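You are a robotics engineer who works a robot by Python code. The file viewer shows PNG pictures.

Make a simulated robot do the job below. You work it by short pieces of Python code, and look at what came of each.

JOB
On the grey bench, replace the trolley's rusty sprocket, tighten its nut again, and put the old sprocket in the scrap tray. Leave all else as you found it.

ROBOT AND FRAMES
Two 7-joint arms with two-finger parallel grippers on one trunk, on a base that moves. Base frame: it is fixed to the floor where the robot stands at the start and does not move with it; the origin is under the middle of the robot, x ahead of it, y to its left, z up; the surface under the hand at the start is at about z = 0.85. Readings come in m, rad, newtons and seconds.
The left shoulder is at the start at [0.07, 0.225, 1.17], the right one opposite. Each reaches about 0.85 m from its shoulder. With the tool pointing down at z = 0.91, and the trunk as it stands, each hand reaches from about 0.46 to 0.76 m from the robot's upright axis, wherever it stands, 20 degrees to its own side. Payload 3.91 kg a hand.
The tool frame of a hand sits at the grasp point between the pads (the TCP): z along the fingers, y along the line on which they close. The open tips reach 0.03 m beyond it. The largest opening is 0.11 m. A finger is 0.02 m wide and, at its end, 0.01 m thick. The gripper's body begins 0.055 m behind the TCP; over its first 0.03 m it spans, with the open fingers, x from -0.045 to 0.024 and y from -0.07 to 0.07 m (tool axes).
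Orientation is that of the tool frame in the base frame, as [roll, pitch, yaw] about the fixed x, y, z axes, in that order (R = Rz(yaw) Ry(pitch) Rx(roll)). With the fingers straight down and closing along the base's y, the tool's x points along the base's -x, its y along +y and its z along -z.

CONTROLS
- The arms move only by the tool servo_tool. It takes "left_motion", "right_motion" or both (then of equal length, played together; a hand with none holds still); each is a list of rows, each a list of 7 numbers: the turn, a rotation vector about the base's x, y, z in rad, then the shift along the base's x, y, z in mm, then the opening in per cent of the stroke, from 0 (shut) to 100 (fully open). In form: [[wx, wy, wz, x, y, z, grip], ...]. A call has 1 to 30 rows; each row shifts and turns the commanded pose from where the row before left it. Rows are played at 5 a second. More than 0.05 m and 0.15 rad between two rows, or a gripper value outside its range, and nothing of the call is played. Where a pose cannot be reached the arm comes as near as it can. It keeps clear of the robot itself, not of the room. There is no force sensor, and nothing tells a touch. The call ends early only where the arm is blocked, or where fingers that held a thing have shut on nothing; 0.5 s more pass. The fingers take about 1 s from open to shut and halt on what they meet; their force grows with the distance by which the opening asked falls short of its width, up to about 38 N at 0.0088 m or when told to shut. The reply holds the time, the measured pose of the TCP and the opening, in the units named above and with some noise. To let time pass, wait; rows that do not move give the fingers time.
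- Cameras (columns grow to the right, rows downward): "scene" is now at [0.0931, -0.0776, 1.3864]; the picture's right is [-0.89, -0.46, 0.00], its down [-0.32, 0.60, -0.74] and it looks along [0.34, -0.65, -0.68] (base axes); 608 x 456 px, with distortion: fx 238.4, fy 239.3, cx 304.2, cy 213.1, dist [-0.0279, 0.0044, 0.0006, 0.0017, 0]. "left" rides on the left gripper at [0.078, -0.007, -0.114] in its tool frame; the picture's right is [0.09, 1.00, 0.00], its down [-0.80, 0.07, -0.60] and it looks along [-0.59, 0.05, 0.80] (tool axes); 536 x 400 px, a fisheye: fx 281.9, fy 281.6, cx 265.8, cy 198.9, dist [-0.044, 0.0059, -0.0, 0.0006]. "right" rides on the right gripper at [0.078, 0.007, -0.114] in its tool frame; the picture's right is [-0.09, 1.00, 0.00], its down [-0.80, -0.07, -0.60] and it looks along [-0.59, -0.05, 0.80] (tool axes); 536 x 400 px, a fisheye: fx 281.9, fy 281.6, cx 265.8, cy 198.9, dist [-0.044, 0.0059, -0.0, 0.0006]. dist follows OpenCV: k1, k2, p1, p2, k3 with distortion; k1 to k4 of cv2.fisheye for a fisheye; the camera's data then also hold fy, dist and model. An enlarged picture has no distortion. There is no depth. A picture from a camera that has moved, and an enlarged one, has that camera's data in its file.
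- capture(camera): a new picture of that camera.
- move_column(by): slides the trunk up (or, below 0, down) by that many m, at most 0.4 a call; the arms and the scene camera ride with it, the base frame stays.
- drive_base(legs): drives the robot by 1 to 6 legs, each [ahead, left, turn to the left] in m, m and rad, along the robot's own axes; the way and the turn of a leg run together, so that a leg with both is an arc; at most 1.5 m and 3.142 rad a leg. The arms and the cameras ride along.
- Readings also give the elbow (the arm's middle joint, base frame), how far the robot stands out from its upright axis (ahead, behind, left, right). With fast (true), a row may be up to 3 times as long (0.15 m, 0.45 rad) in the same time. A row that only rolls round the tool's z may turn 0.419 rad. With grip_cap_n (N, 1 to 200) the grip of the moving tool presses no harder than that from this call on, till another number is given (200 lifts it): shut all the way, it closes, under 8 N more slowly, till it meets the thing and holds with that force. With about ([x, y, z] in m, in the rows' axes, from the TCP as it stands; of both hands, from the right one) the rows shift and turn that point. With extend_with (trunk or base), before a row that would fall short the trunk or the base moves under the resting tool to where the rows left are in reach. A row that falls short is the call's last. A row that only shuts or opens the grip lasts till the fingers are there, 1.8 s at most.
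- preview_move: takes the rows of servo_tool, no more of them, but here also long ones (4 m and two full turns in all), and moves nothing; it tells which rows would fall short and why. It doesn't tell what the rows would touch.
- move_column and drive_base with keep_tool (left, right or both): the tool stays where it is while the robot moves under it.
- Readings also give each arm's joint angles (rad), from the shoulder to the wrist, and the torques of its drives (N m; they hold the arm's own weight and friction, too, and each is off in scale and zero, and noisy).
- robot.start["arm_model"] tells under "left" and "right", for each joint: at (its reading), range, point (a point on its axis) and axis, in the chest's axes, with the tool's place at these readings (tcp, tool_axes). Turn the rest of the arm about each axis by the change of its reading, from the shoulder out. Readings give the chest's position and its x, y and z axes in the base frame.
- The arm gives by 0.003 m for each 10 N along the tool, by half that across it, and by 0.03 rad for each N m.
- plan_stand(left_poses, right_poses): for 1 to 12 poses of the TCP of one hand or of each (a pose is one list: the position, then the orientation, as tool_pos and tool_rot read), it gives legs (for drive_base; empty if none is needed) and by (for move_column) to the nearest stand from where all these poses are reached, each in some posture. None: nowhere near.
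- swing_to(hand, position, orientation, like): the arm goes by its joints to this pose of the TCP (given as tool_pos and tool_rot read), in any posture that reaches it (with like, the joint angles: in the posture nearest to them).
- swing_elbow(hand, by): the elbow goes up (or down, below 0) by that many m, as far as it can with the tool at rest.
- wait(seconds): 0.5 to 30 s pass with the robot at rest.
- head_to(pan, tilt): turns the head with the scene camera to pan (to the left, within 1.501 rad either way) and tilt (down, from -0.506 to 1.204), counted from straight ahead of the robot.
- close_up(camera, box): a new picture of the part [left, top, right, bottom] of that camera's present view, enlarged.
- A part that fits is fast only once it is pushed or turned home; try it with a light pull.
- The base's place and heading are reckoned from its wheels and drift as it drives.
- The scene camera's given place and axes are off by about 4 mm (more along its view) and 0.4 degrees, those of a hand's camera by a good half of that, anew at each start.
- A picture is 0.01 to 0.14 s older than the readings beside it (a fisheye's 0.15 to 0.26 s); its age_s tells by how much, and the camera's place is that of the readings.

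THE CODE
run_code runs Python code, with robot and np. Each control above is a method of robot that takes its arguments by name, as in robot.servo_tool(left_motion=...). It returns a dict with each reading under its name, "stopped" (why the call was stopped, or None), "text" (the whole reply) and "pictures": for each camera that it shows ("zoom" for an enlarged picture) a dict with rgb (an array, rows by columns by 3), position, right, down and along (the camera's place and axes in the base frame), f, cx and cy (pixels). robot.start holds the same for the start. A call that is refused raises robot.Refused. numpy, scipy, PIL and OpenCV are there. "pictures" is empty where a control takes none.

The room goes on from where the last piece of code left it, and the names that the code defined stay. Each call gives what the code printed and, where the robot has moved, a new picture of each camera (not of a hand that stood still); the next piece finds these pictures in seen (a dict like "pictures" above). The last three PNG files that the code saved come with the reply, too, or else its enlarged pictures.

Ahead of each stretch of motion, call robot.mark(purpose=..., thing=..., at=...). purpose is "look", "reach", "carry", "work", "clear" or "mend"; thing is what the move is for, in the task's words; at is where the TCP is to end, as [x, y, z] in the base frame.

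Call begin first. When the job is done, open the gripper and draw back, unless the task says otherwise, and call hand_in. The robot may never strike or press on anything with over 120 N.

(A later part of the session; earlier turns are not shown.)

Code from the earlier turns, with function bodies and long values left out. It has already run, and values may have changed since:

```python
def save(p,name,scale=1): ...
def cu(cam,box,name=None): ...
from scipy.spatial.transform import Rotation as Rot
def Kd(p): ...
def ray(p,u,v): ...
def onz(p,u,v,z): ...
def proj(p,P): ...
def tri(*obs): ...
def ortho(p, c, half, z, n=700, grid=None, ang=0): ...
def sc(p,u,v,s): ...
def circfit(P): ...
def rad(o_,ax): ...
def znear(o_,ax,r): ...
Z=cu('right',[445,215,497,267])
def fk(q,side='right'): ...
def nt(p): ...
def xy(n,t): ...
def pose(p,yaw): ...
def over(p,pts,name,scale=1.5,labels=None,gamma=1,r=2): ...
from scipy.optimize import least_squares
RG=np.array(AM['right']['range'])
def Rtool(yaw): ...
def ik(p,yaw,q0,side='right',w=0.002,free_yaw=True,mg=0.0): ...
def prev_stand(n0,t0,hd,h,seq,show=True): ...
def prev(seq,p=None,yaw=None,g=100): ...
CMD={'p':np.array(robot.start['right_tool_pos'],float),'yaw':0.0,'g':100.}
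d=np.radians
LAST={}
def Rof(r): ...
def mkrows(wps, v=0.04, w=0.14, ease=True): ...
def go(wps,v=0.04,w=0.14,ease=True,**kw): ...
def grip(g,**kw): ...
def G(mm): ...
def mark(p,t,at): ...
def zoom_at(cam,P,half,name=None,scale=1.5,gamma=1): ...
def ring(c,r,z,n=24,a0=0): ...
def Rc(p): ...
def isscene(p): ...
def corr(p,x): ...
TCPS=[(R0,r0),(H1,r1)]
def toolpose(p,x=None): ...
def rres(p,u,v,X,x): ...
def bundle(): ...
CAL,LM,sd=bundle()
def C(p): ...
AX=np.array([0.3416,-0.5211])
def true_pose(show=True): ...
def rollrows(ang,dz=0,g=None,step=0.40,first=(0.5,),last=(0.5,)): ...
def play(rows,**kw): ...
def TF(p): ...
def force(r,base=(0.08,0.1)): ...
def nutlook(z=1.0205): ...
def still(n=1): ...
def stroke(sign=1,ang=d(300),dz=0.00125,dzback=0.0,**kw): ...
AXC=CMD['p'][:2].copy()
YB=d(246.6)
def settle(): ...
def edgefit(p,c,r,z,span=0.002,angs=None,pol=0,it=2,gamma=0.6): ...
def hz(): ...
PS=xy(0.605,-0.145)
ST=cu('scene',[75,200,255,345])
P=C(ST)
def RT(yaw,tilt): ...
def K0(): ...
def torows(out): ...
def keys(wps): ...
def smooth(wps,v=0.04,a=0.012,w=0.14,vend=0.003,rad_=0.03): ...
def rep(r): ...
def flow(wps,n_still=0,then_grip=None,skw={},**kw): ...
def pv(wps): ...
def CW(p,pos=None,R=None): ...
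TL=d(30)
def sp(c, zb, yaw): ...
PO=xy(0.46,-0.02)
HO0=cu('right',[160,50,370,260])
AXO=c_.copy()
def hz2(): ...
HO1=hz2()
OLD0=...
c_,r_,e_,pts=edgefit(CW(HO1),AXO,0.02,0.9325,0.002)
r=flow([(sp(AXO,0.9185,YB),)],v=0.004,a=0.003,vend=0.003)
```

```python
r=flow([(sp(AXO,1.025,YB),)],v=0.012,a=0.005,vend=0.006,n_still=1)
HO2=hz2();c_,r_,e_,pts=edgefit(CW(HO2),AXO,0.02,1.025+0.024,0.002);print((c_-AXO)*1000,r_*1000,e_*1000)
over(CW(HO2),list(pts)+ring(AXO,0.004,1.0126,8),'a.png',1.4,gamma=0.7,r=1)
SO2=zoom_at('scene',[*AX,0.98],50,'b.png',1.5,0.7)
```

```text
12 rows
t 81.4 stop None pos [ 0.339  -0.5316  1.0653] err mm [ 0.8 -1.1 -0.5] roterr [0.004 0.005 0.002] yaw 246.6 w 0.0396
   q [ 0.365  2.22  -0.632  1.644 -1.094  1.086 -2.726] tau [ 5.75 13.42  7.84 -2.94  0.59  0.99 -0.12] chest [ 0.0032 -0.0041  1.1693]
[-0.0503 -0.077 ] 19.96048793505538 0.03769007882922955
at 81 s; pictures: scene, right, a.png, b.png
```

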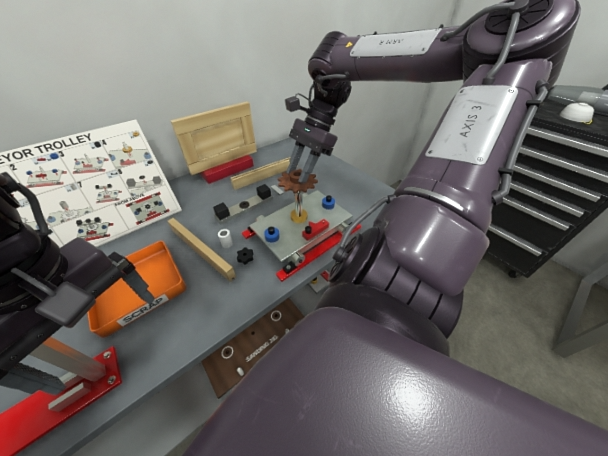

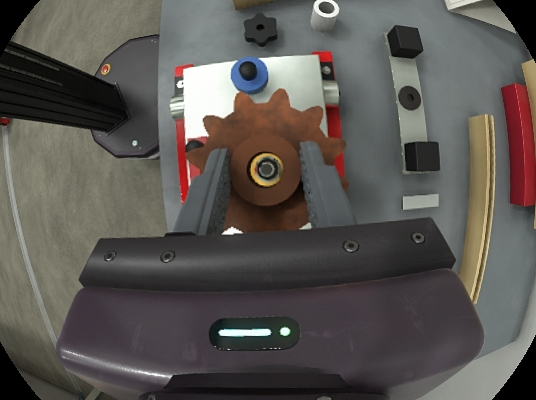

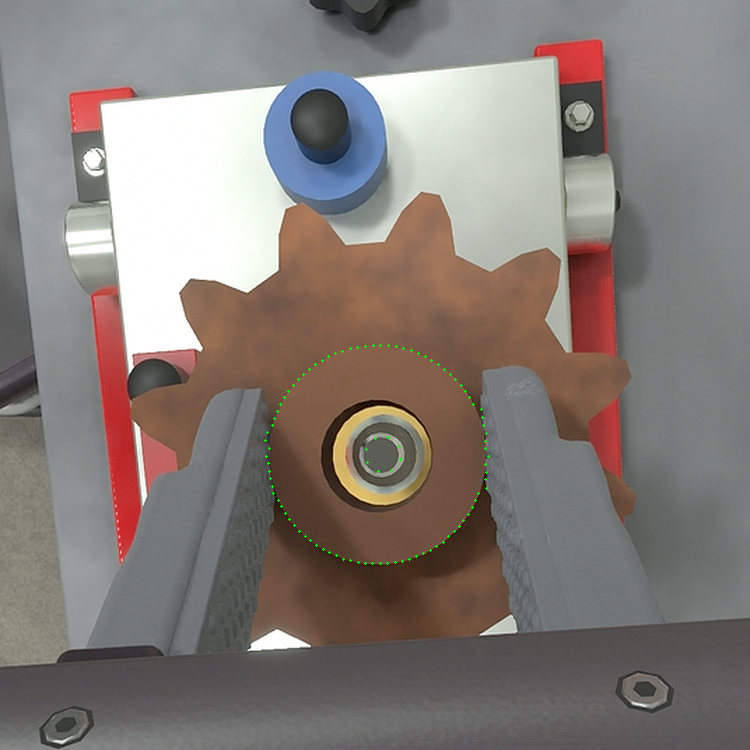

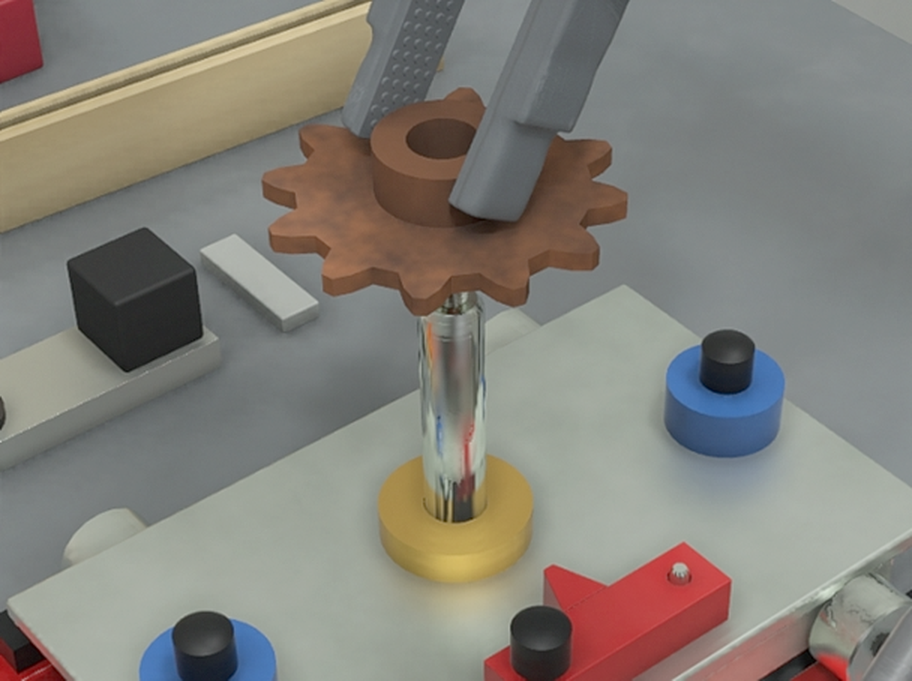

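```python
PO=xy(0.455,-0.015)
mark('carry','rusty sprocket',sp(PO,0.85,YB))
r=flow([(sp(xy(0.50,-0.25),1.025,YB),),(sp(xy(0.465,-0.07),0.935,YB),),(sp(PO,0.92,YB),),(sp(PO,0.8503,YB),)],v=0.042,a=0.011,vend=0.002,rad_=0.02,n_still=1)
mark('clear','rusty sprocket',sp(PO,0.92,YB))
r=grip(G(60));OLDPARK=dict(p=CMD['p'].copy(),r=r)
Hx=hz2();c_,r_,e_,pts=edgefit(CW(Hx),PO,0.02,0.8503+0.024,0.002);print((c_-PO)*1000,r_*1000,e_*1000)
Sx=zoom_at('scene',[*PO,0.9],70,'b.png',1.5,0.7)
NEW=onz(*sc(C(Z),316,437,1.5),0.874)[:2];print('new',NEW,nt(NEW))
B0=np.array(r['robot x, y, heading']);print(B0)
def unturn(P,th): return B0[:2]+Rot.from_euler('z',-th).as_matrix()[:2,:2]@(np.array(P[:2])-B0[:2])
for th in (0.25,0.3,0.35,0.4,0.45):
  for y in (200,215,230,246.6):
    c2=unturn(NEW,th);print(th,y,c2,end=' ');y=d(y)
    print(robot.preview_move(right_motion=torows(keys([(sp(PO,0.93,YB),),(sp(c2,0.94,y),y),(sp(c2,0.85,y),),(sp(c2,0.94,y),)])))['text'][:130])
```

```text
15 rows
t 84.8 stop None pos [ 0.4077 -0.2033  0.891 ] err mm [-0.5 -0.9 -0.1] roterr [0.004 0.005 0.004] yaw 246.6 w 0.0396
   q [ 0.634  1.302 -0.712  2.192 -1.162 -0.005 -1.991] tau [ 9.72  6.55  9.21  3.53  1.53  0.69 -0.17] chest [ 0.0041 -0.0027  1.1708]
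t 85.6 stop None pos [ 0.4071 -0.2033  0.8909] err mm [-1.1 -0.9 -0.2] roterr [-0.004  0.     0.002] yaw 246.6 w 0.0596
   q [ 0.635  1.3   -0.712  2.197 -1.166 -0.014 -1.988] tau [ 8.29  6.55  7.33  2.87  0.89  0.48 -0.17] chest [ 0.0037 -0.0025  1.1708]
[-0.0424 -0.2571] 19.62291409096717 0.027072375753979527
new [ 0.7495 -0.0167] [0.6948 0.2817]
[ 0.0046 -0.0033  0.003 ]
0.25 200 [ 0.723  -0.2006] every row is in reach
0.25 215 [ 0.723  -0.2006] every row is in reach
0.25 230 [ 0.723  -0.2006] every row is in reach
0.25 246.6 [ 0.723  -0.2006] every row is in reach
0.3 200 [ 0.7123 -0.2363] every row is in reach
0.3 215 [ 0.7123 -0.2363] every row is in reach
0.3 230 [ 0.7123 -0.2363] every row is in reach
0.3 246.6 [ 0.7123 -0.2363] every row is in reach
0.35 200 [ 0.6997 -0.2714] every row is in reach
0.35 215 [ 0.6997 -0.2714] every row is in reach
0.35 230 [ 0.6997 -0.2714] every row is in reach
0.35 246.6 [ 0.6997 -0.2714] every row is in reach
0.4 200 [ 0.6855 -0.3058] every row is in reach
0.4 215 [ 0.6855 -0.3058] every row is in reach
0.4 230 [ 0.6855 -0.3058] every row is in reach
0.4 246.6 [ 0.6855 -0.3058] every row is in reach
0.45 200 [ 0.6695 -0.3394] every row is in reach
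0.45 215 [ 0.6695 -0.3394] every row is in reach
0.45 230 [ 0.6695 -0.3394] every row is in reach
0.45 246.6 [ 0.6695 -0.3394] every row is in reach
at 86 s; pictures: scene, right, b.png
```

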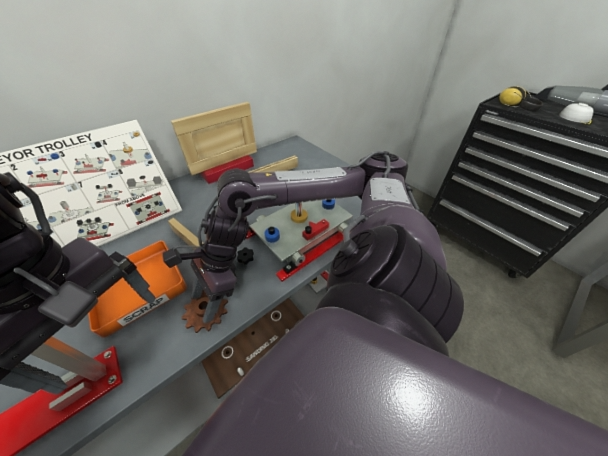

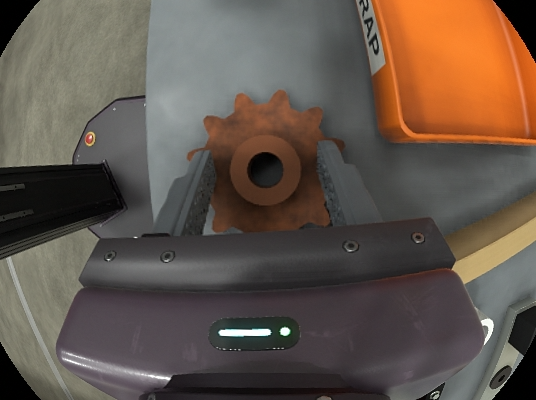

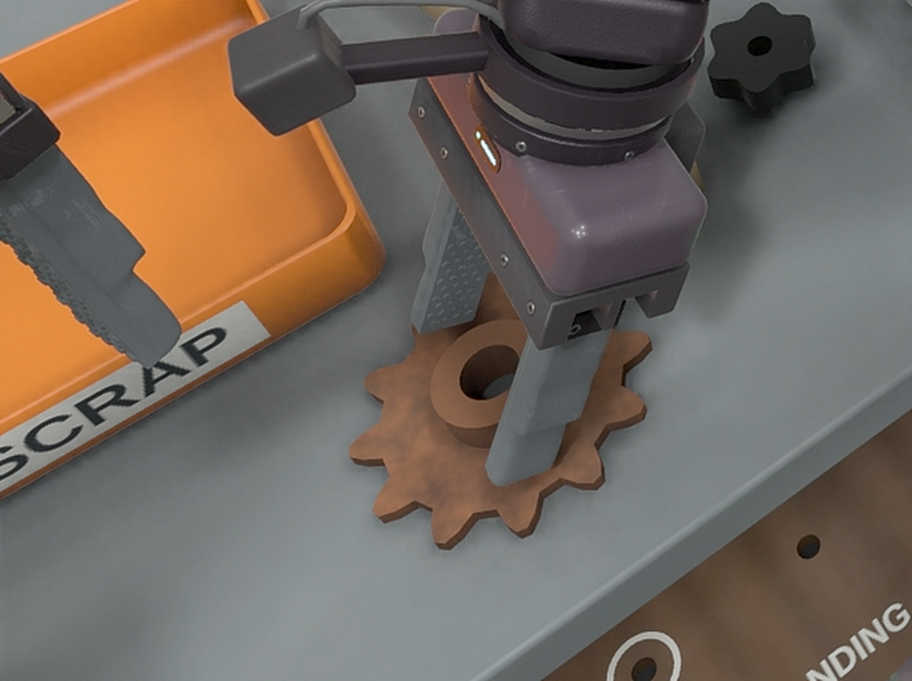

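```python
print(r['right_elbow'])
for th in (0,0.1):
  for y in (170,185,200,215,230,246.6):
    c2=unturn(NEW,th);print(th,y,c2,end=' ');y=d(y)
    print(robot.preview_move(right_motion=torows(keys([(sp(PO,0.92,YB),),(sp([0.6,-0.17],0.93,y),(y+YB)/2),(sp(c2,0.92,y),y),(sp(c2,0.848,y),),(sp(c2,0.92,y),),(sp([0.6,-0.17],0.95,y),(y+YB)/2),(sp(AXO,1.03,YB),YB),(sp(AXO,0.9085,YB),YB)])))['text'][:230])
def ik6(p,Rt,q0,w=0.002,mg=0.0):
    def f(q):
        x,R,_,_=fk(q);return np.r_[x-p,0.3*Rot.from_matrix(R@Rt.T).as_rotvec(),w*(q-q0)]
    s=least_squares(f,np.clip(q0,RG[:,0]+mg+1e-3,RG[:,1]-mg-1e-3),bounds=(RG[:,0]+mg,RG[:,1]-mg));return s.x,np.linalg.norm(s.fun[:6])
ch=np.array(r['chest position'])
for y in (185,200,215):
    q=np.array(r['right_joint angles']);y=d(y)
    for k in smooth([(sp(PO,0.92,YB),),(sp([0.6,-0.17],0.93,y),(y+YB)/2),(sp(NEW,0.92,y),y),(sp(NEW,0.848,y),)])[::2]:
        q,e=ik6(k[:3]-ch,RT(k[3],k[5]),q);P_=fk(q)[2]+ch
        print(k[:3].round(3),round(e,4),q.round(2),P_[3].round(3),P_[5].round(3))
    print()
```

```text
[0.139, -0.5142, 1.1033]
0 170 [ 0.7495 -0.0167] right hand would fall short: row 3, 4, 5 (row 3: the arm would meet the other arm; short by 0.017 m and 0.052 rad; another posture of the arm reaches the last pose; with extend_with the robot looks for a place from which the rows 
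0 185 [ 0.7495 -0.0167] right hand would fall short: row 7 (row 7: joint 5 at its end (1 is at the shoulder); short by 0.185 m and 0.209 rad; another posture of the arm reaches the last pose; with extend_with the robot looks for a place from which the ro
0 200 [ 0.7495 -0.0167] right hand would fall short: row 7, 8 (row 7: joint 5 at its end (1 is at the shoulder); short by 0.194 m and 0.175 rad; another posture of the arm reaches the last pose; with extend_with the robot looks for a place from which the
0 215 [ 0.7495 -0.0167] right hand would fall short: row 7, 8 (row 7: joint 3, 5 at its end (1 is at the shoulder); short by 0.18 m and 0.105 rad; another posture of the arm reaches the last pose; with extend_with the robot looks for a place from which t
0 230 [ 0.7495 -0.0167] right hand would fall short: row 7, 8 (row 7: joint 3, 5 at its end (1 is at the shoulder); short by 0.177 m and 0.07 rad; another posture of the arm reaches the last pose; with extend_with the robot looks for a place from which t
0 246.6 [ 0.7495 -0.0167] right hand would fall short: row 3, 4, 7, 8 (row 3: the arm would meet the other arm; short by 0.021 m and 0.0 rad; another posture of the arm reaches the last pose; with extend_with the robot looks for a place from which the rows
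0.1 170 [ 0.7444 -0.091 ] every row is in reach
0.1 185 [ 0.7444 -0.091 ] every row is in reach
0.1 200 [ 0.7444 -0.091 ] right hand would fall short: row 7, 8 (row 7: joint 5 at its end (1 is at the shoulder); short by 0.194 m and 0.175 rad; another posture of the arm reaches the last pose; with extend_with the robot looks for a place from which the
0.1 215 [ 0.7444 -0.091 ] right hand would fall short: row 7, 8 (row 7: joint 5 at its end (1 is at the shoulder); short by 0.193 m and 0.122 rad; another posture of the arm reaches the last pose; with extend_with the robot looks for a place from which the
0.1 230 [ 0.7444 -0.091 ] right hand would fall short: row 7, 8 (row 7: joint 3, 5 at its end (1 is at the shoulder); short by 0.178 m and 0.07 rad; another posture of the arm reaches the last pose; with extend_with the robot looks for a place from which t
0.1 246.6 [ 0.7444 -0.091 ] right hand would fall short: row 7, 8 (row 7: joint 3, 5 at its end (1 is at the shoulder); short by 0.176 m and 0.0 rad; another posture of the arm reaches the last pose; with extend_with the robot looks for a place from which th
[ 0.408 -0.202  0.891] 0.0 [ 0.63  1.29 -0.72  2.18 -1.16 -0.01 -2.  ] [ 0.139 -0.51   1.104] [ 0.371 -0.29   1.056]
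[ 0.408 -0.202  0.918] 0.0 [ 0.69  1.29 -0.68  2.2  -1.23  0.04 -1.94] [ 0.142 -0.51   1.11 ] [ 0.371 -0.29   1.083]
[ 0.445 -0.196  0.963] 0.0 [ 0.87  1.16 -0.67  2.12 -1.4   0.02 -1.79] [ 0.181 -0.495  1.1  ] [ 0.398 -0.279  1.127]
[ 0.52  -0.183  0.967] 0.0 [ 1.02  0.94 -0.77  1.88 -1.45 -0.18 -1.65] [ 0.237 -0.46   1.087] [ 0.456 -0.254  1.131]
[ 0.593 -0.164  0.97 ] 0.0 [ 1.15  0.74 -0.87  1.61 -1.44 -0.35 -1.54] [ 0.287 -0.416  1.09 ] [ 0.515 -0.219  1.135]
[ 0.648 -0.112  0.967] 0.0 [ 1.26  0.5  -0.97  1.35 -1.4  -0.52 -1.4 ] [ 0.332 -0.354  1.099] [ 0.561 -0.151  1.132]
[ 0.701 -0.058  0.963] 0.0 [ 1.36  0.23 -1.04  0.97 -1.29 -0.63 -1.34] [ 0.362 -0.275  1.12 ] [ 0.609 -0.08   1.128]
[ 0.741 -0.018  0.932] 0.0 [ 1.41 -0.04 -1.08  0.52 -1.07 -0.66 -1.45] [ 0.367 -0.194  1.133] [ 0.646 -0.026  1.096]
[ 0.741 -0.018  0.892] 0.0 [ 1.35 -0.05 -1.12  0.5  -0.99 -0.64 -1.49] [ 0.364 -0.193  1.115] [ 0.646 -0.026  1.056]

[ 0.408 -0.202  0.891] 0.0 [ 0.63  1.29 -0.72  2.18 -1.16 -0.01 -2.  ] [ 0.139 -0.51   1.104] [ 0.371 -0.29   1.056]
[ 0.408 -0.202  0.918] 0.0 [ 0.69  1.29 -0.68  2.2  -1.23  0.04 -1.94] [ 0.142 -0.51   1.11 ] [ 0.371 -0.29   1.083]
[ 0.445 -0.197  0.963] 0.0 [ 0.88  1.16 -0.68  2.11 -1.4   0.03 -1.82] [ 0.182 -0.495  1.1  ] [ 0.4   -0.28   1.127]
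[ 0.52  -0.185  0.967] 0.0 [ 1.03  0.94 -0.77  1.85 -1.45 -0.13 -1.75] [ 0.238 -0.46   1.088] [ 0.462 -0.26   1.131]
[ 0.593 -0.167  0.97 ] 0.0 [ 1.16  0.75 -0.87  1.57 -1.44 -0.27 -1.7 ] [ 0.287 -0.418  1.092] [ 0.524 -0.231  1.135]
[ 0.648 -0.115  0.967] 0.0 [ 1.26  0.52 -0.96  1.31 -1.38 -0.41 -1.61] [ 0.329 -0.36   1.101] [ 0.57  -0.169  1.132]
[ 0.702 -0.06   0.963] 0.0 [ 1.36  0.26 -1.03  0.96 -1.27 -0.5  -1.59] [ 0.36  -0.287  1.121] [ 0.616 -0.102  1.128]
[ 0.741 -0.02   0.932] 0.0 [ 1.4   0.02 -1.09  0.55 -1.09 -0.51 -1.69] [ 0.368 -0.212  1.132] [ 0.652 -0.052  1.096]
[ 0.741 -0.02   0.892] 0.0 [ 1.35  0.01 -1.12  0.53 -1.   -0.48 -1.73] [ 0.365 -0.209  1.114] [ 0.652 -0.052  1.056]

[ 0.408 -0.202  0.891] 0.0 [ 0.63  1.29 -0.72  2.18 -1.16 -0.01 -2.  ] [ 0.139 -0.51   1.104] [ 0.371 -0.29   1.056]
[ 0.408 -0.202  0.919] 0.0 [ 0.69  1.29 -0.68  2.2  -1.23  0.04 -1.94] [ 0.142 -0.51   1.11 ] [ 0.371 -0.29   1.083]
[ 0.445 -0.197  0.963] 0.0 [ 0.88  1.15 -0.68  2.1  -1.41  0.04 -1.85] [ 0.183 -0.494  1.1  ] [ 0.403 -0.282  1.127]
[ 0.52  -0.186  0.967] 0.0 [ 1.04  0.94 -0.78  1.82 -1.46 -0.09 -1.84] [ 0.24  -0.459  1.089] [ 0.469 -0.266  1.131]
[ 0.594 -0.169  0.97 ] 0.0 [ 1.17  0.75 -0.87  1.51 -1.45 -0.19 -1.86] [ 0.288 -0.417  1.095] [ 0.534 -0.242  1.135]
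[ 0.649 -0.117  0.967] 0.0 [ 1.27  0.52 -0.96  1.25 -1.38 -0.3  -1.82] [ 0.33  -0.36   1.105] [ 0.582 -0.184  1.132]
[ 0.702 -0.063  0.963] 0.0 [ 1.38  0.27 -1.04  0.89 -1.28 -0.35 -1.85] [ 0.361 -0.289  1.127] [ 0.629 -0.123  1.128]
[ 0.742 -0.022  0.932] 0.0001 [ 1.44 -0.   -1.1   0.42 -1.11 -0.32 -1.99] [ 0.369 -0.207  1.143] [ 0.664 -0.077  1.096]
[ 0.742 -0.022  0.892] 0.0 [ 1.38 -0.02 -1.12  0.38 -1.03 -0.3  -2.03] [ 0.366 -0.202  1.125] [ 0.664 -0.076  1.056]
at 86 s; pictures: scene
```

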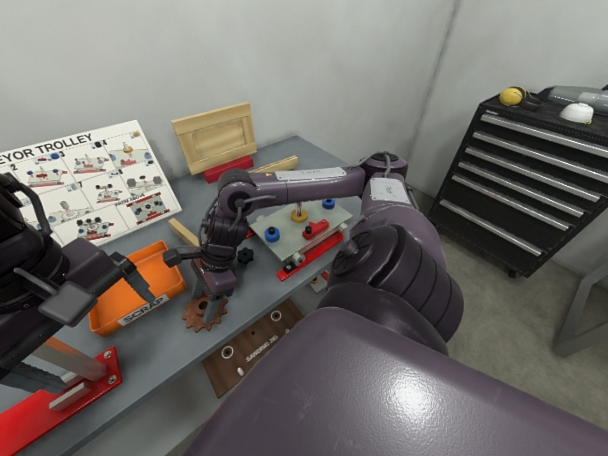

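```python
tp=[onz(*sc(C(Z),u,v,1.5),0.856) for u,v in [(277,285),(386,271),(457,291),(477,338),(446,401),(263,497)]]
cf=circfit(tp);print(cf,[round(np.degrees(np.arctan2(*(t[:2]-cf[0])[::-1]))%30,1) for t in tp])
for lm in ([0,0,0,-50,90,0],[0,0,-0.2,-50,90,0],[0,0,0.2,-50,90,0],[0,0,0.3,-30,100,0],[0,0,0.2,-70,70,-10]):
    print(lm,robot.preview_move(left_motion=[lm+[100]])['text'][:150])
LMV=[0,0,0.2,-50,90,0,100]
def pv2(wps):
    rows=torows(keys(wps));L=[LMV]+[[0,0,0,0,0,0,100]]*(len(rows)-1)
    return robot.preview_move(right_motion=rows,left_motion=L)['text'][:200]
for y in (185,195,205,215):
    y=d(y);fw=[(sp(PO,0.92,YB),),(sp([0.6,-0.16],0.92,y),(y+YB)/2),(sp(NEW,0.91,y),y),(sp(NEW,0.848,y),),(sp(NEW,0.915,y),)]
    for nm,bk in {'retrace':[(sp([0.58,-0.16],0.915,y),(y+YB)/2),(sp([0.42,-0.24],0.925,YB),YB),(sp(xy(0.50,-0.25),1.025,YB),)],
                  'lateyaw':[(sp([0.58,-0.17],0.915,y),y),(sp([0.44,-0.30],0.94,y),y),(sp(xy(0.51,-0.26),1.025,YB),(y+YB)/2)],
                  'direct':[(sp([0.6,-0.2],0.92,y),y),(sp([0.48,-0.35],0.95,y),y),(sp([0.40,-0.45],1.025,YB),(y+YB)/2)]}.items():
        print(np.degrees(y).round(),nm,pv2(fw+bk+[(sp(AXO,1.025,YB),YB),(sp(AXO,0.9085,YB),YB)]))
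```

```text
(array([ 0.7512, -0.0136]), np.float64(0.05160814746128783), array([ 0.0005, -0.0005, -0.0001, -0.0003,  0.0007, -0.0003])) [np.float64(23.8), np.float64(21.3), np.float64(21.5), np.float64(22.4), np.float64(21.3), np.float64(17.7)]
[0, 0, 0, -50, 90, 0] every row is in reach
[0, 0, -0.2, -50, 90, 0] every row is in reach
[0, 0, 0.2, -50, 90, 0] every row is in reach
[0, 0, 0.3, -30, 100, 0] every row is in reach
[0, 0, 0.2, -70, 70, -10] every row is in reach
185.0 retrace every row is in reach
185.0 lateyaw every row is in reach
185.0 direct every row is in reach
195.0 retrace every row is in reach
195.0 lateyaw every row is in reach
195.0 direct every row is in reach
205.0 retrace every row is in reach
205.0 lateyaw every row is in reach
205.0 direct every row is in reach
215.0 retrace every row is in reach
215.0 lateyaw every row is in reach
215.0 direct every row is in reach
at 86 s; pictures: scene
```

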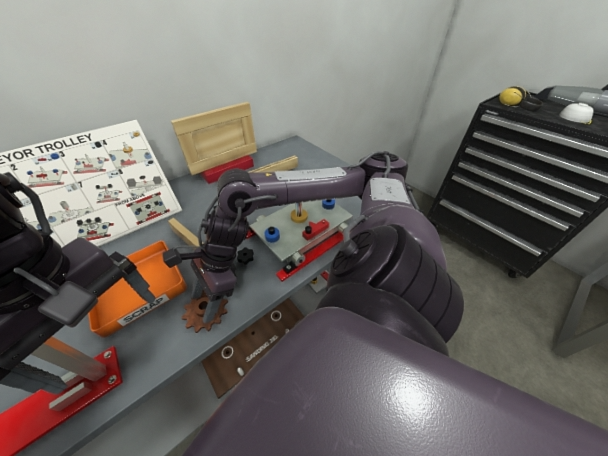

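```python
YN=d(216.6);NEW=np.array([0.7503,-0.015])
fw=[(sp(PO,0.92,YB),),(sp([0.6,-0.16],0.92,YN),(YN+YB)/2),(sp(NEW,0.92,YN),YN),(sp(NEW,0.875,YN),)]
print(pv2(fw+[(sp(NEW+[0.006,0.004],0.846,YN),),(sp(NEW+[0.006,0.004],0.915,YN),)]))
out=smooth(fw,v=0.042,a=0.012,vend=0.003);out=np.r_[out,out[-1:],out[-1:]];rows=torows(out)
wt=np.zeros(len(rows));wt[:6]=[.5,1,1.5,1.5,1,.5];wt/=wt.sum()
L=[[0.,0.,0.,float(-50*x),float(90*x),0.,100.] for x in wt]
t=robot.preview_move(right_motion=rows,left_motion=L)['text'];print(len(rows),t);assert 'every row is in reach' in t
mark('reach','new sprocket',sp(NEW,0.848,YN))
r=robot.servo_tool(right_motion=rows,left_motion=L);e=out[-1];CMD.update(p=e[:3].copy(),yaw=float(e[3]),g=float(e[4]),tilt=float(e[5]));rep(r);print(r['right_elbow'],r['left_tool_pos'])
HN0=hz2();c_,r_,e_,pts=edgefit(CW(HN0),NEW,0.0103,0.872,0.006);print((c_-NEW)*1000,r_*1000,e_*1000)
over(CW(HN0),list(pts)+ring(c_,0.052,0.856,12,d(21.6))+ring(c_,0.02,0.872),'a.png',1.6,r=1.5)
```

```text
every row is in reach
18 every row is in reach
t 90.1 stop None pos [ 0.7423 -0.0217  0.9184] err mm [-0.8 -1.3  2.6] roterr [-0.002 -0.002  0.001] yaw 216.6 w 0.0596
   q [ 1.499  0.044 -1.431  0.529 -1.054 -0.056 -1.789] tau [22.53 -0.46  4.92  2.6   0.92  0.28 -0.15] chest [0.0051 0.0002 1.1681]
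[0.3689, -0.2182, 1.1516] [0.3195, 0.03, 1.0908]
[-1.2563 -5.5803] 10.178480566715779 0.02024353879176346
at 90 s; pictures: scene, right, left, a.png
```

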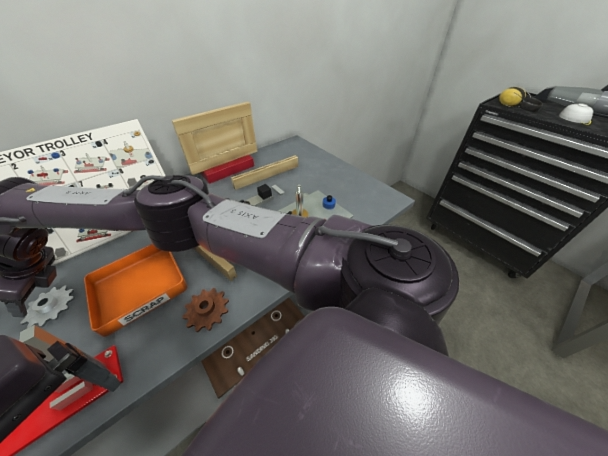

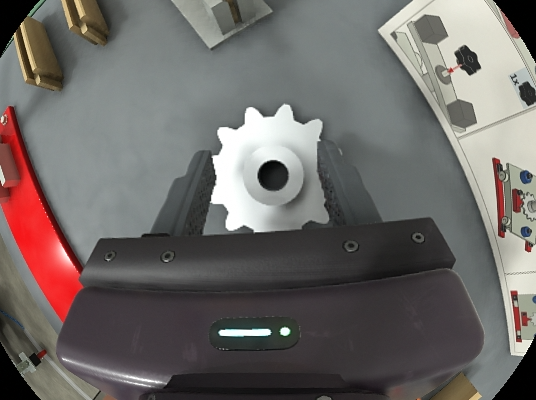

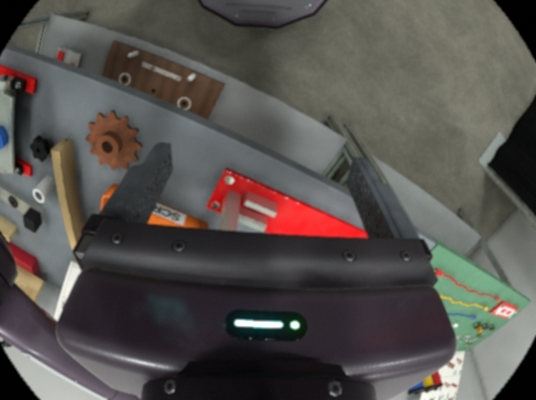

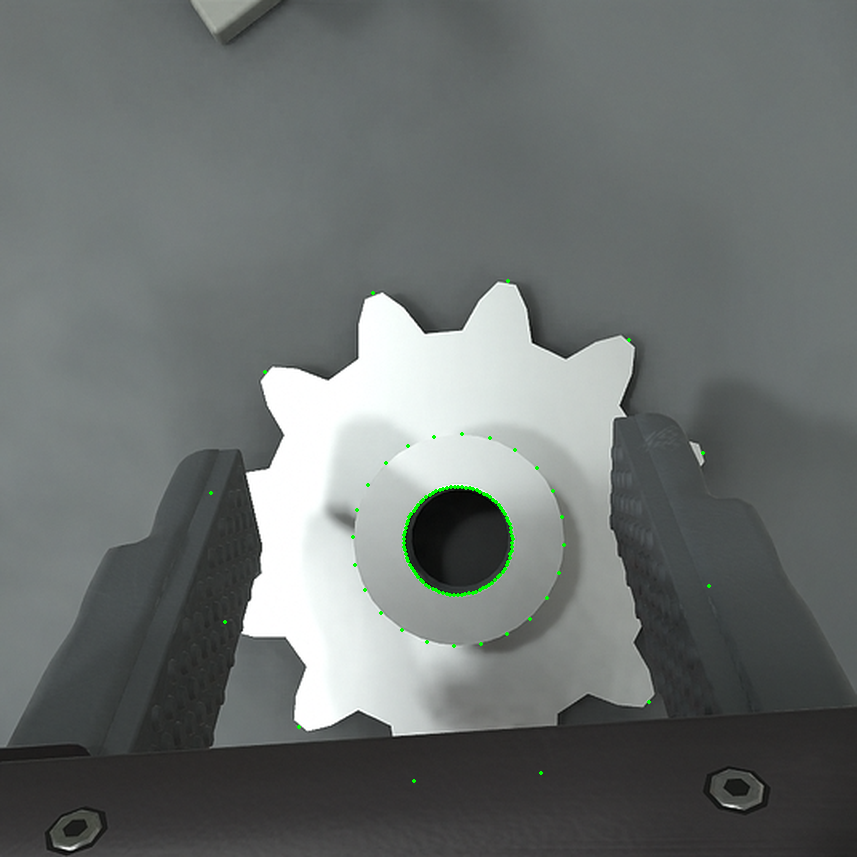

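```python
NEW2=c_.copy()
c2,r2,e2,_=edgefit(CW(HN0),NEW2,0.02,0.872,0.001);print(c2-NEW2,r2,'z top',CW(HN0)['position'][2]-(CW(HN0)['position'][2]-0.872)*0.01996/r2)
r=flow([(sp(NEW2,0.865,YN),),(sp(NEW2,0.848,YN),)],v=0.01,a=0.005,vend=0.002,rad_=0.005,n_still=2)
def hubfit(H,guess=None):
    zb=CMD['p'][2]-0.0408;c0=CMD['p'][:2]-0.009*np.array([np.cos(CMD['yaw']),np.sin(CMD['yaw'])]);P=CW(H)
    cb,rb,eb,pb=edgefit(P,c0,0.0103,zb+0.024,0.003);c2,r2,e2,p2=edgefit(P,cb,0.02,zb+0.024,0.0012)
    dz=-(P['position'][2]-zb-0.024)*(0.01996/r2-1)
    print('bore',(cb-c0)*1000,rb*1000,'hub',(c2-c0)*1000,r2*1000,e2*1000,'dz mm',dz*1000)
    over(P,list(p2)+list(pb)+ring(c2,0.052,zb+0.008,12,CMD['yaw']+d(15)),'a.png',1.5,r=1)
    return c2,dz
HN1=hz2();c2,dz=hubfit(HN1)
Sx=zoom_at('scene',[*NEW2,0.87],45,'b.png',1.5,0.8)
```

```text
[ 0. -0.] 0.01981284283444813 z top 0.8706464603882351
7 rows
t 91.6 stop None pos [ 0.7405 -0.0281  0.8884] err mm [-1.3 -2.2 -0.4] roterr [-0.002 -0.002  0.001] yaw 216.6 w 0.0596
   q [ 1.45   0.065 -1.443  0.545 -1.005 -0.059 -1.805] tau [23.22 -0.87  5.18  2.52  0.96  0.26 -0.06] chest [0.0052 0.0002 1.1681]
bore [0.4029 1.7842] 10.301067339090519 hub [0.4079 1.7634] 20.048101685776903 0.03969367613807298 dz mm 0.6821909604056663
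at 92 s; pictures: scene, right, a.png, b.png
```

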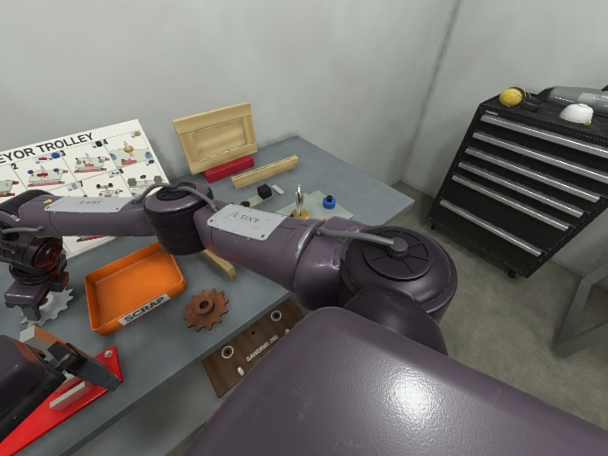

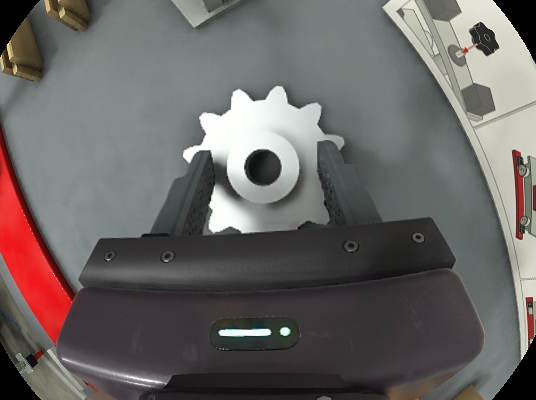

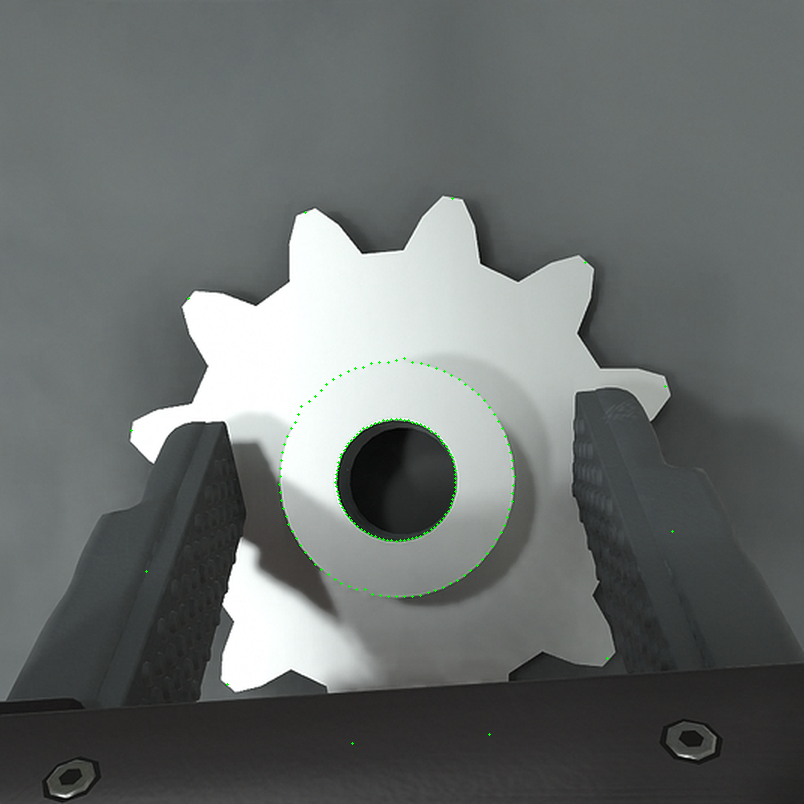

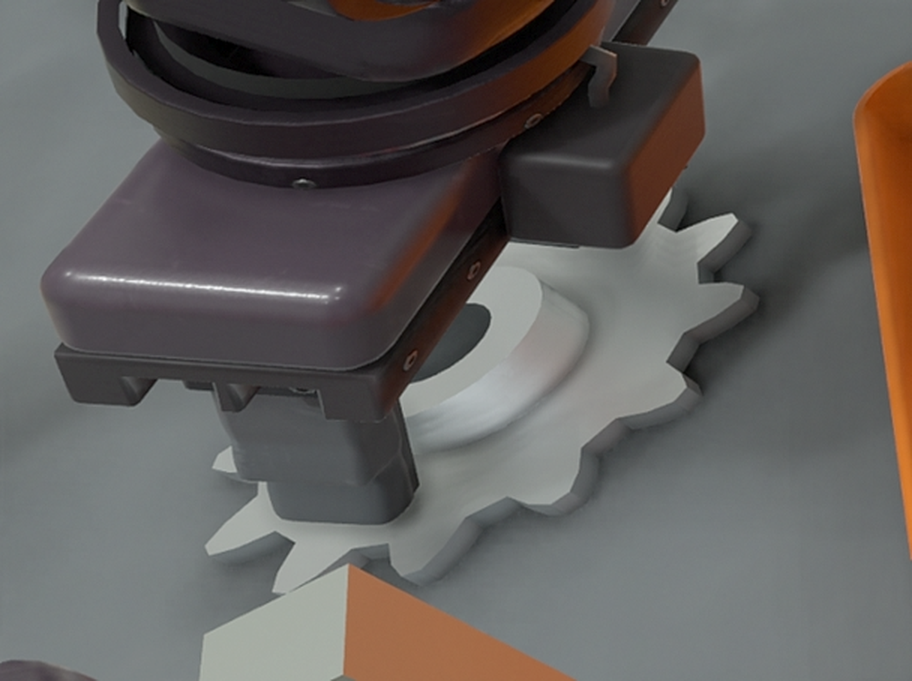

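```python
NEW3=NEW2+[0.0003,0.0014]
r=flow([(sp(NEW3,0.8482,YN),)],v=0.01,a=0.005,vend=0.003,then_grip=0)
assert 0.036<r['right_gripper_width']<0.042
HN2=hz2();hubfit(HN2)
mark('carry','new sprocket',sp(AXO,0.9085,YB))
cands={'direct':[(sp([0.6,-0.2],0.925,YN),YN),(sp([0.48,-0.35],0.96,YN),YN),(sp([0.405,-0.445],1.028,YB),(YN+YB)/2)],
'lateyaw':[(sp([0.58,-0.17],0.92,YN),YN),(sp([0.44,-0.30],0.945,YN),YN),(sp(xy(0.51,-0.25),1.028,YB),(YN+YB)/2)],
'retrace':[(sp([0.58,-0.16],0.92,YN),(YN+YB)/2),(sp([0.42,-0.24],0.925,YB),YB),(sp(xy(0.50,-0.25),1.028,YB),)]}
ok=None
for nm,bk in cands.items():
    wps=[(sp(NEW3,0.92,YN),)]+bk+[(sp(AXO,1.026,YB),YB)]
    rows=torows(smooth(wps,v=0.042,a=0.011,vend=0.003,rad_=0.02));t=robot.preview_move(right_motion=rows)['text'];print(nm,len(rows),t[:200])
    if ok is None and 'every row is in reach' in t: ok=wps
assert ok is not None
r=flow(ok,v=0.042,a=0.011,vend=0.003,rad_=0.02,n_still=2);print(r['right_elbow'])
HN3=hz2();c2,dz=hubfit(HN3)
Sx=zoom_at('scene',[*AX,0.98],50,'b.png',1.5,0.7)
HN3z=cu('right',[236,140,296,200]);over(CW(HN3z),ring(c2,0.004,1.0126,12),'c.png',1.3)
```

```text
2 rows
t 92.5 stop None pos [ 0.7413 -0.0256  0.8887] err mm [-0.8 -1.1 -0.3] roterr [-0.    -0.001  0.004] yaw 216.6 w 0.0396
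   q [ 1.452  0.047 -1.447  0.518 -1.007 -0.049 -1.81 ] tau [22.92 -0.43  4.42  1.81  1.05  0.18 -0.15] chest [0.0052 0.0003 1.1681]
bore [-0.1908  0.0018] 10.305851048770403 hub [-0.1878 -0.0114] 20.03384496431735 0.03731957576616138 dz mm 0.5722049028893844
direct 22 every row is in reach
lateyaw 22 every row is in reach
retrace 23 every row is in reach
24 rows
t 98.3 stop None pos [ 0.3367 -0.5317  1.0656] err mm [-1.5 -1.2 -1.2] roterr [ 0.    -0.003 -0.007] yaw 246.6 w 0.0396
   q [ 0.447  2.128 -0.588  1.604 -1.297  1.    -2.827] tau [ 4.68 13.38  8.62 -2.63  0.45  1.11 -0.08] chest [ 0.0038 -0.0041  1.1704]
[0.02, -0.4847, 1.3145]
bore [-0.2577  0.1884] 10.069599574925281 hub [-0.0864 -0.0972] 20.0161129419298 0.04582002849302588 dz mm 0.43518938558286896
at 98 s; pictures: scene, right, a.png, b.png, c.png
```

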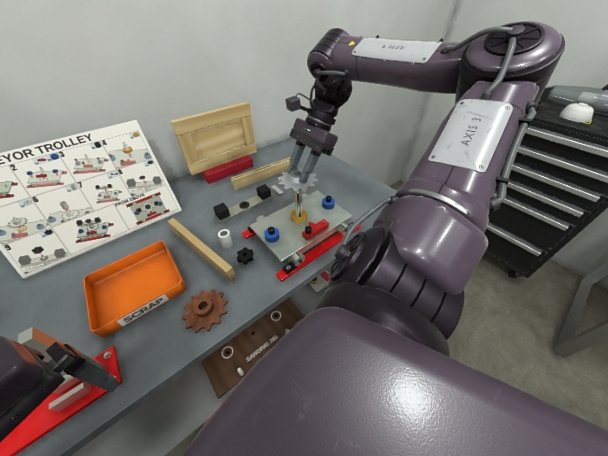

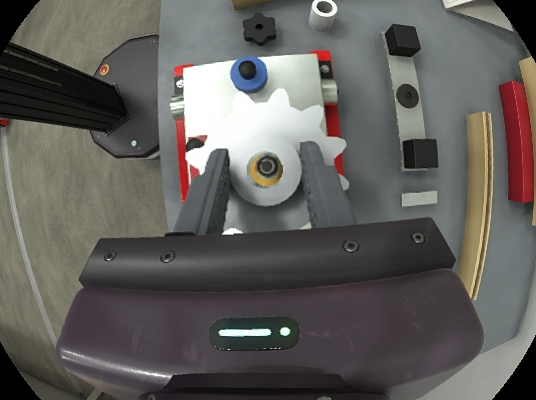

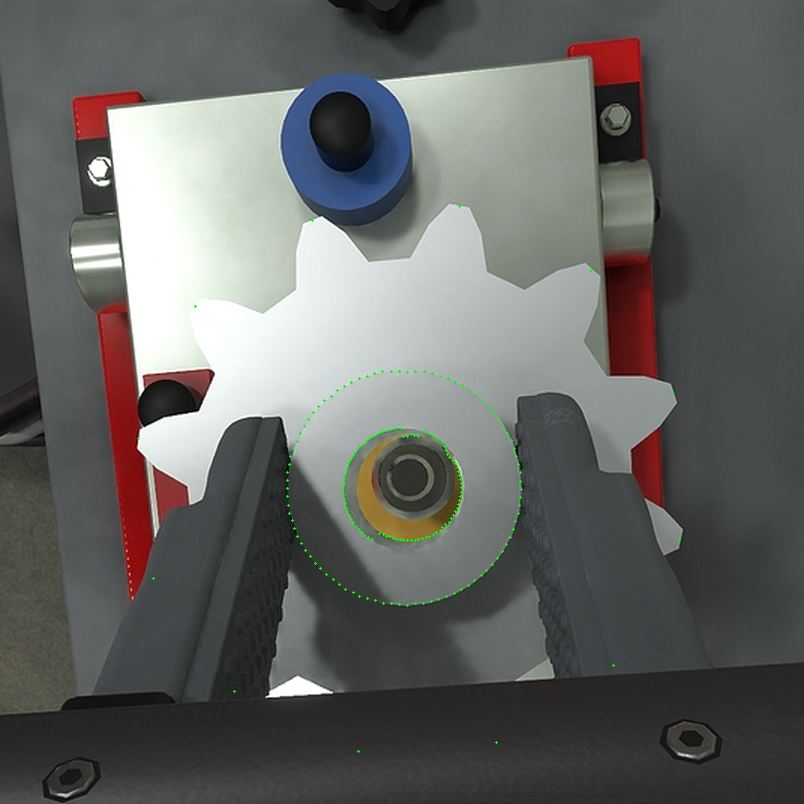

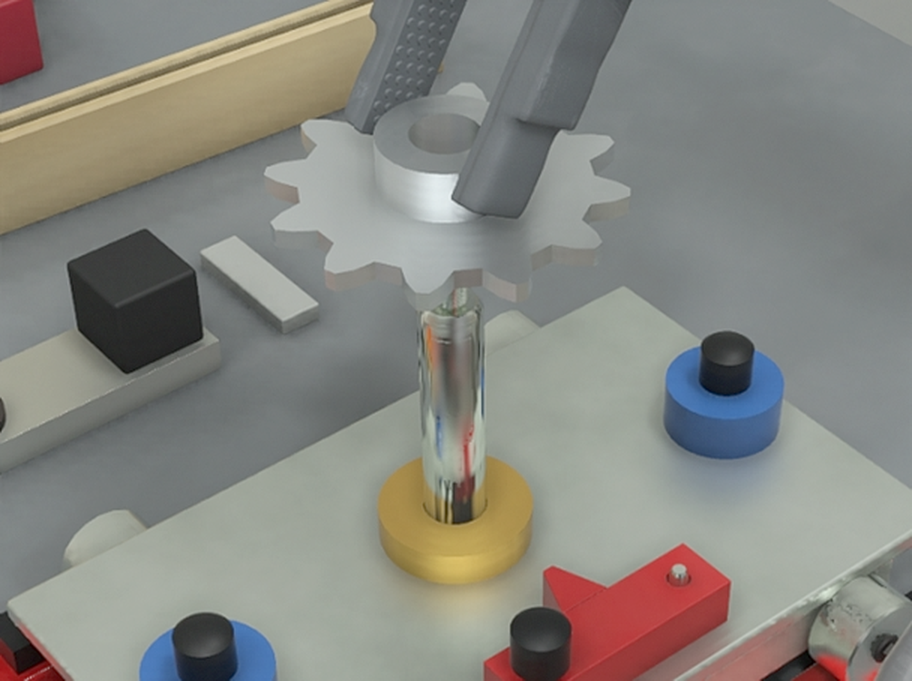

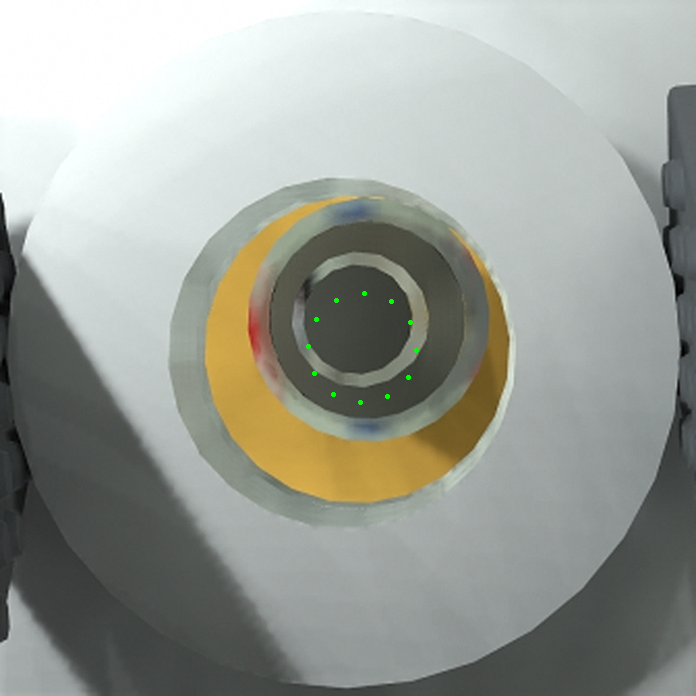

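```python
st_=onz(*sc(CW(HN3z),360,319,1.3),1.0126)[:2];print((st_-c2)*1000)
AXN=AXO+(st_-c2)
r=flow([(sp(AXN,1.016,YB),),(sp(AXN,0.996,YB),)],v=0.01,a=0.005,vend=0.003,rad_=0.004,n_still=2)
HN4=hz2();c2,dz=hubfit(HN4)
HN4z=cu('right',[236,140,296,200]);cs,rs,es,ps=edgefit(CW(HN4z),c2,0.004,1.0126,0.0015,pol=1);print((cs-c2)*1000,rs*1000,es*1000)
over(CW(HN4z),ring(c2,0.004,1.0126,12),'c.png',1.3)
```

```text
[0.8553 1.9754]
7 rows
t 99.8 stop None pos [ 0.3374 -0.5292  1.0357] err mm [-1.6 -0.6 -1.1] roterr [ 0.     0.002 -0.003] yaw 246.6 w 0.0396
   q [ 0.435  2.143 -0.681  1.662 -1.115  0.991 -2.733] tau [ 4.46 14.72  8.71 -2.83  0.4   1.23 -0.16] chest [ 0.0037 -0.0041  1.1701]
bore [-0.1356  0.2085] 10.098403121489811 hub [-0.0803 -0.0885] 20.020140100010547 0.04475591716894024 dz mm 0.46632857889809226
[-0.5532  0.392 ] 4.542072657000525 0.2738303505870408
at 100 s; pictures: scene, right, a.png, c.png
```

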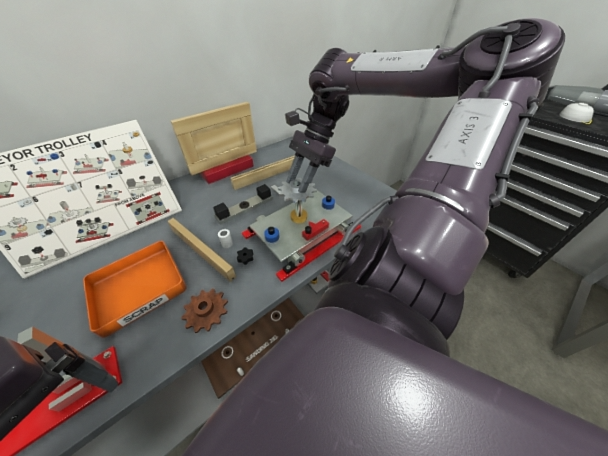

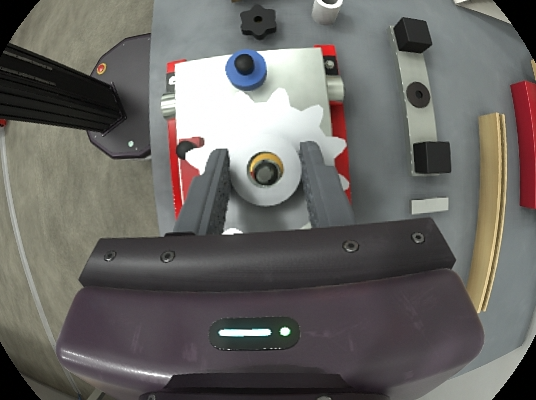

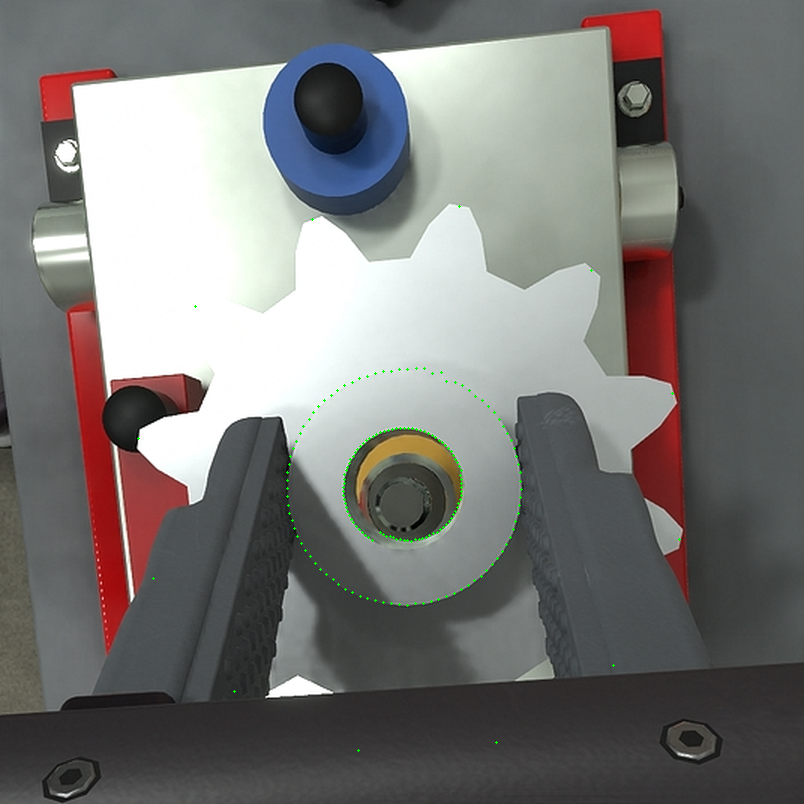

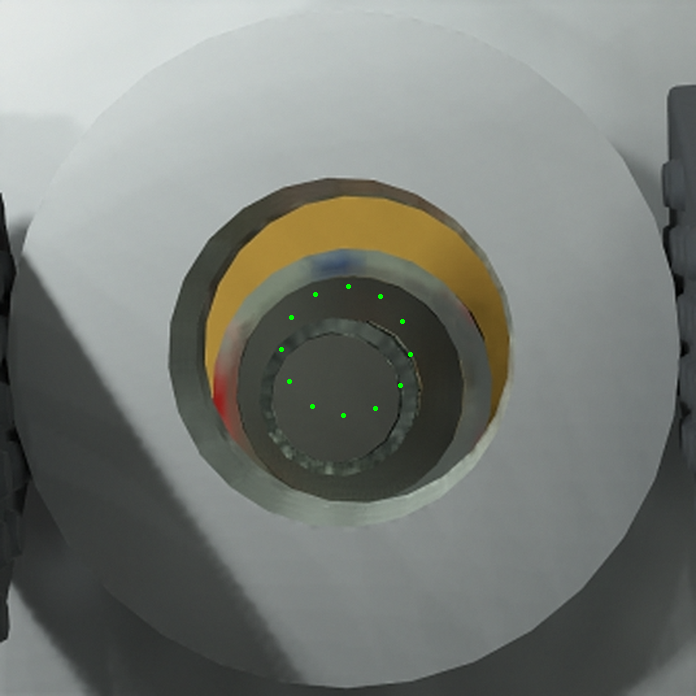

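```python
def studoff(c2,name='c.png'):
    H=cu('right',[236,140,296,200]);over(CW(H),ring(c2,0.004,1.0126,12),name,1.3);return H
st_=onz(*sc(CW(HN4z),336,397,1.3),1.0126)[:2];print((st_-c2)*1000)
AXN=AXN+(st_-c2)*0.9
r=flow([(sp(AXN,0.994,YB),)],v=0.01,a=0.005,vend=0.003,n_still=3)
HN5=hz2();c2,dz=hubfit(HN5);HN5z=studoff(c2);print(AXN,AXO)
```

```text
[-1.8718 -2.1961]
5 rows
t 100.9 stop None pos [ 0.3373 -0.5312  1.0333] err mm [-0.1 -0.7 -1.5] roterr [ 0.     0.002 -0.003] yaw 246.6 w 0.0396
   q [ 0.433  2.142 -0.689  1.656 -1.112  0.993 -2.74 ] tau [ 4.96 14.    8.17 -2.78  0.42  1.12 -0.17] chest [ 0.0037 -0.004   1.1701]
bore [-0.2024  0.181 ] 10.101152299275691 hub [-0.0789 -0.0906] 20.02112595534283 0.05099416227426212 dz mm 0.4739495991354407
[ 0.3409 -0.5223] [ 0.3418 -0.5223]
at 101 s; pictures: scene, a.png, c.png
```

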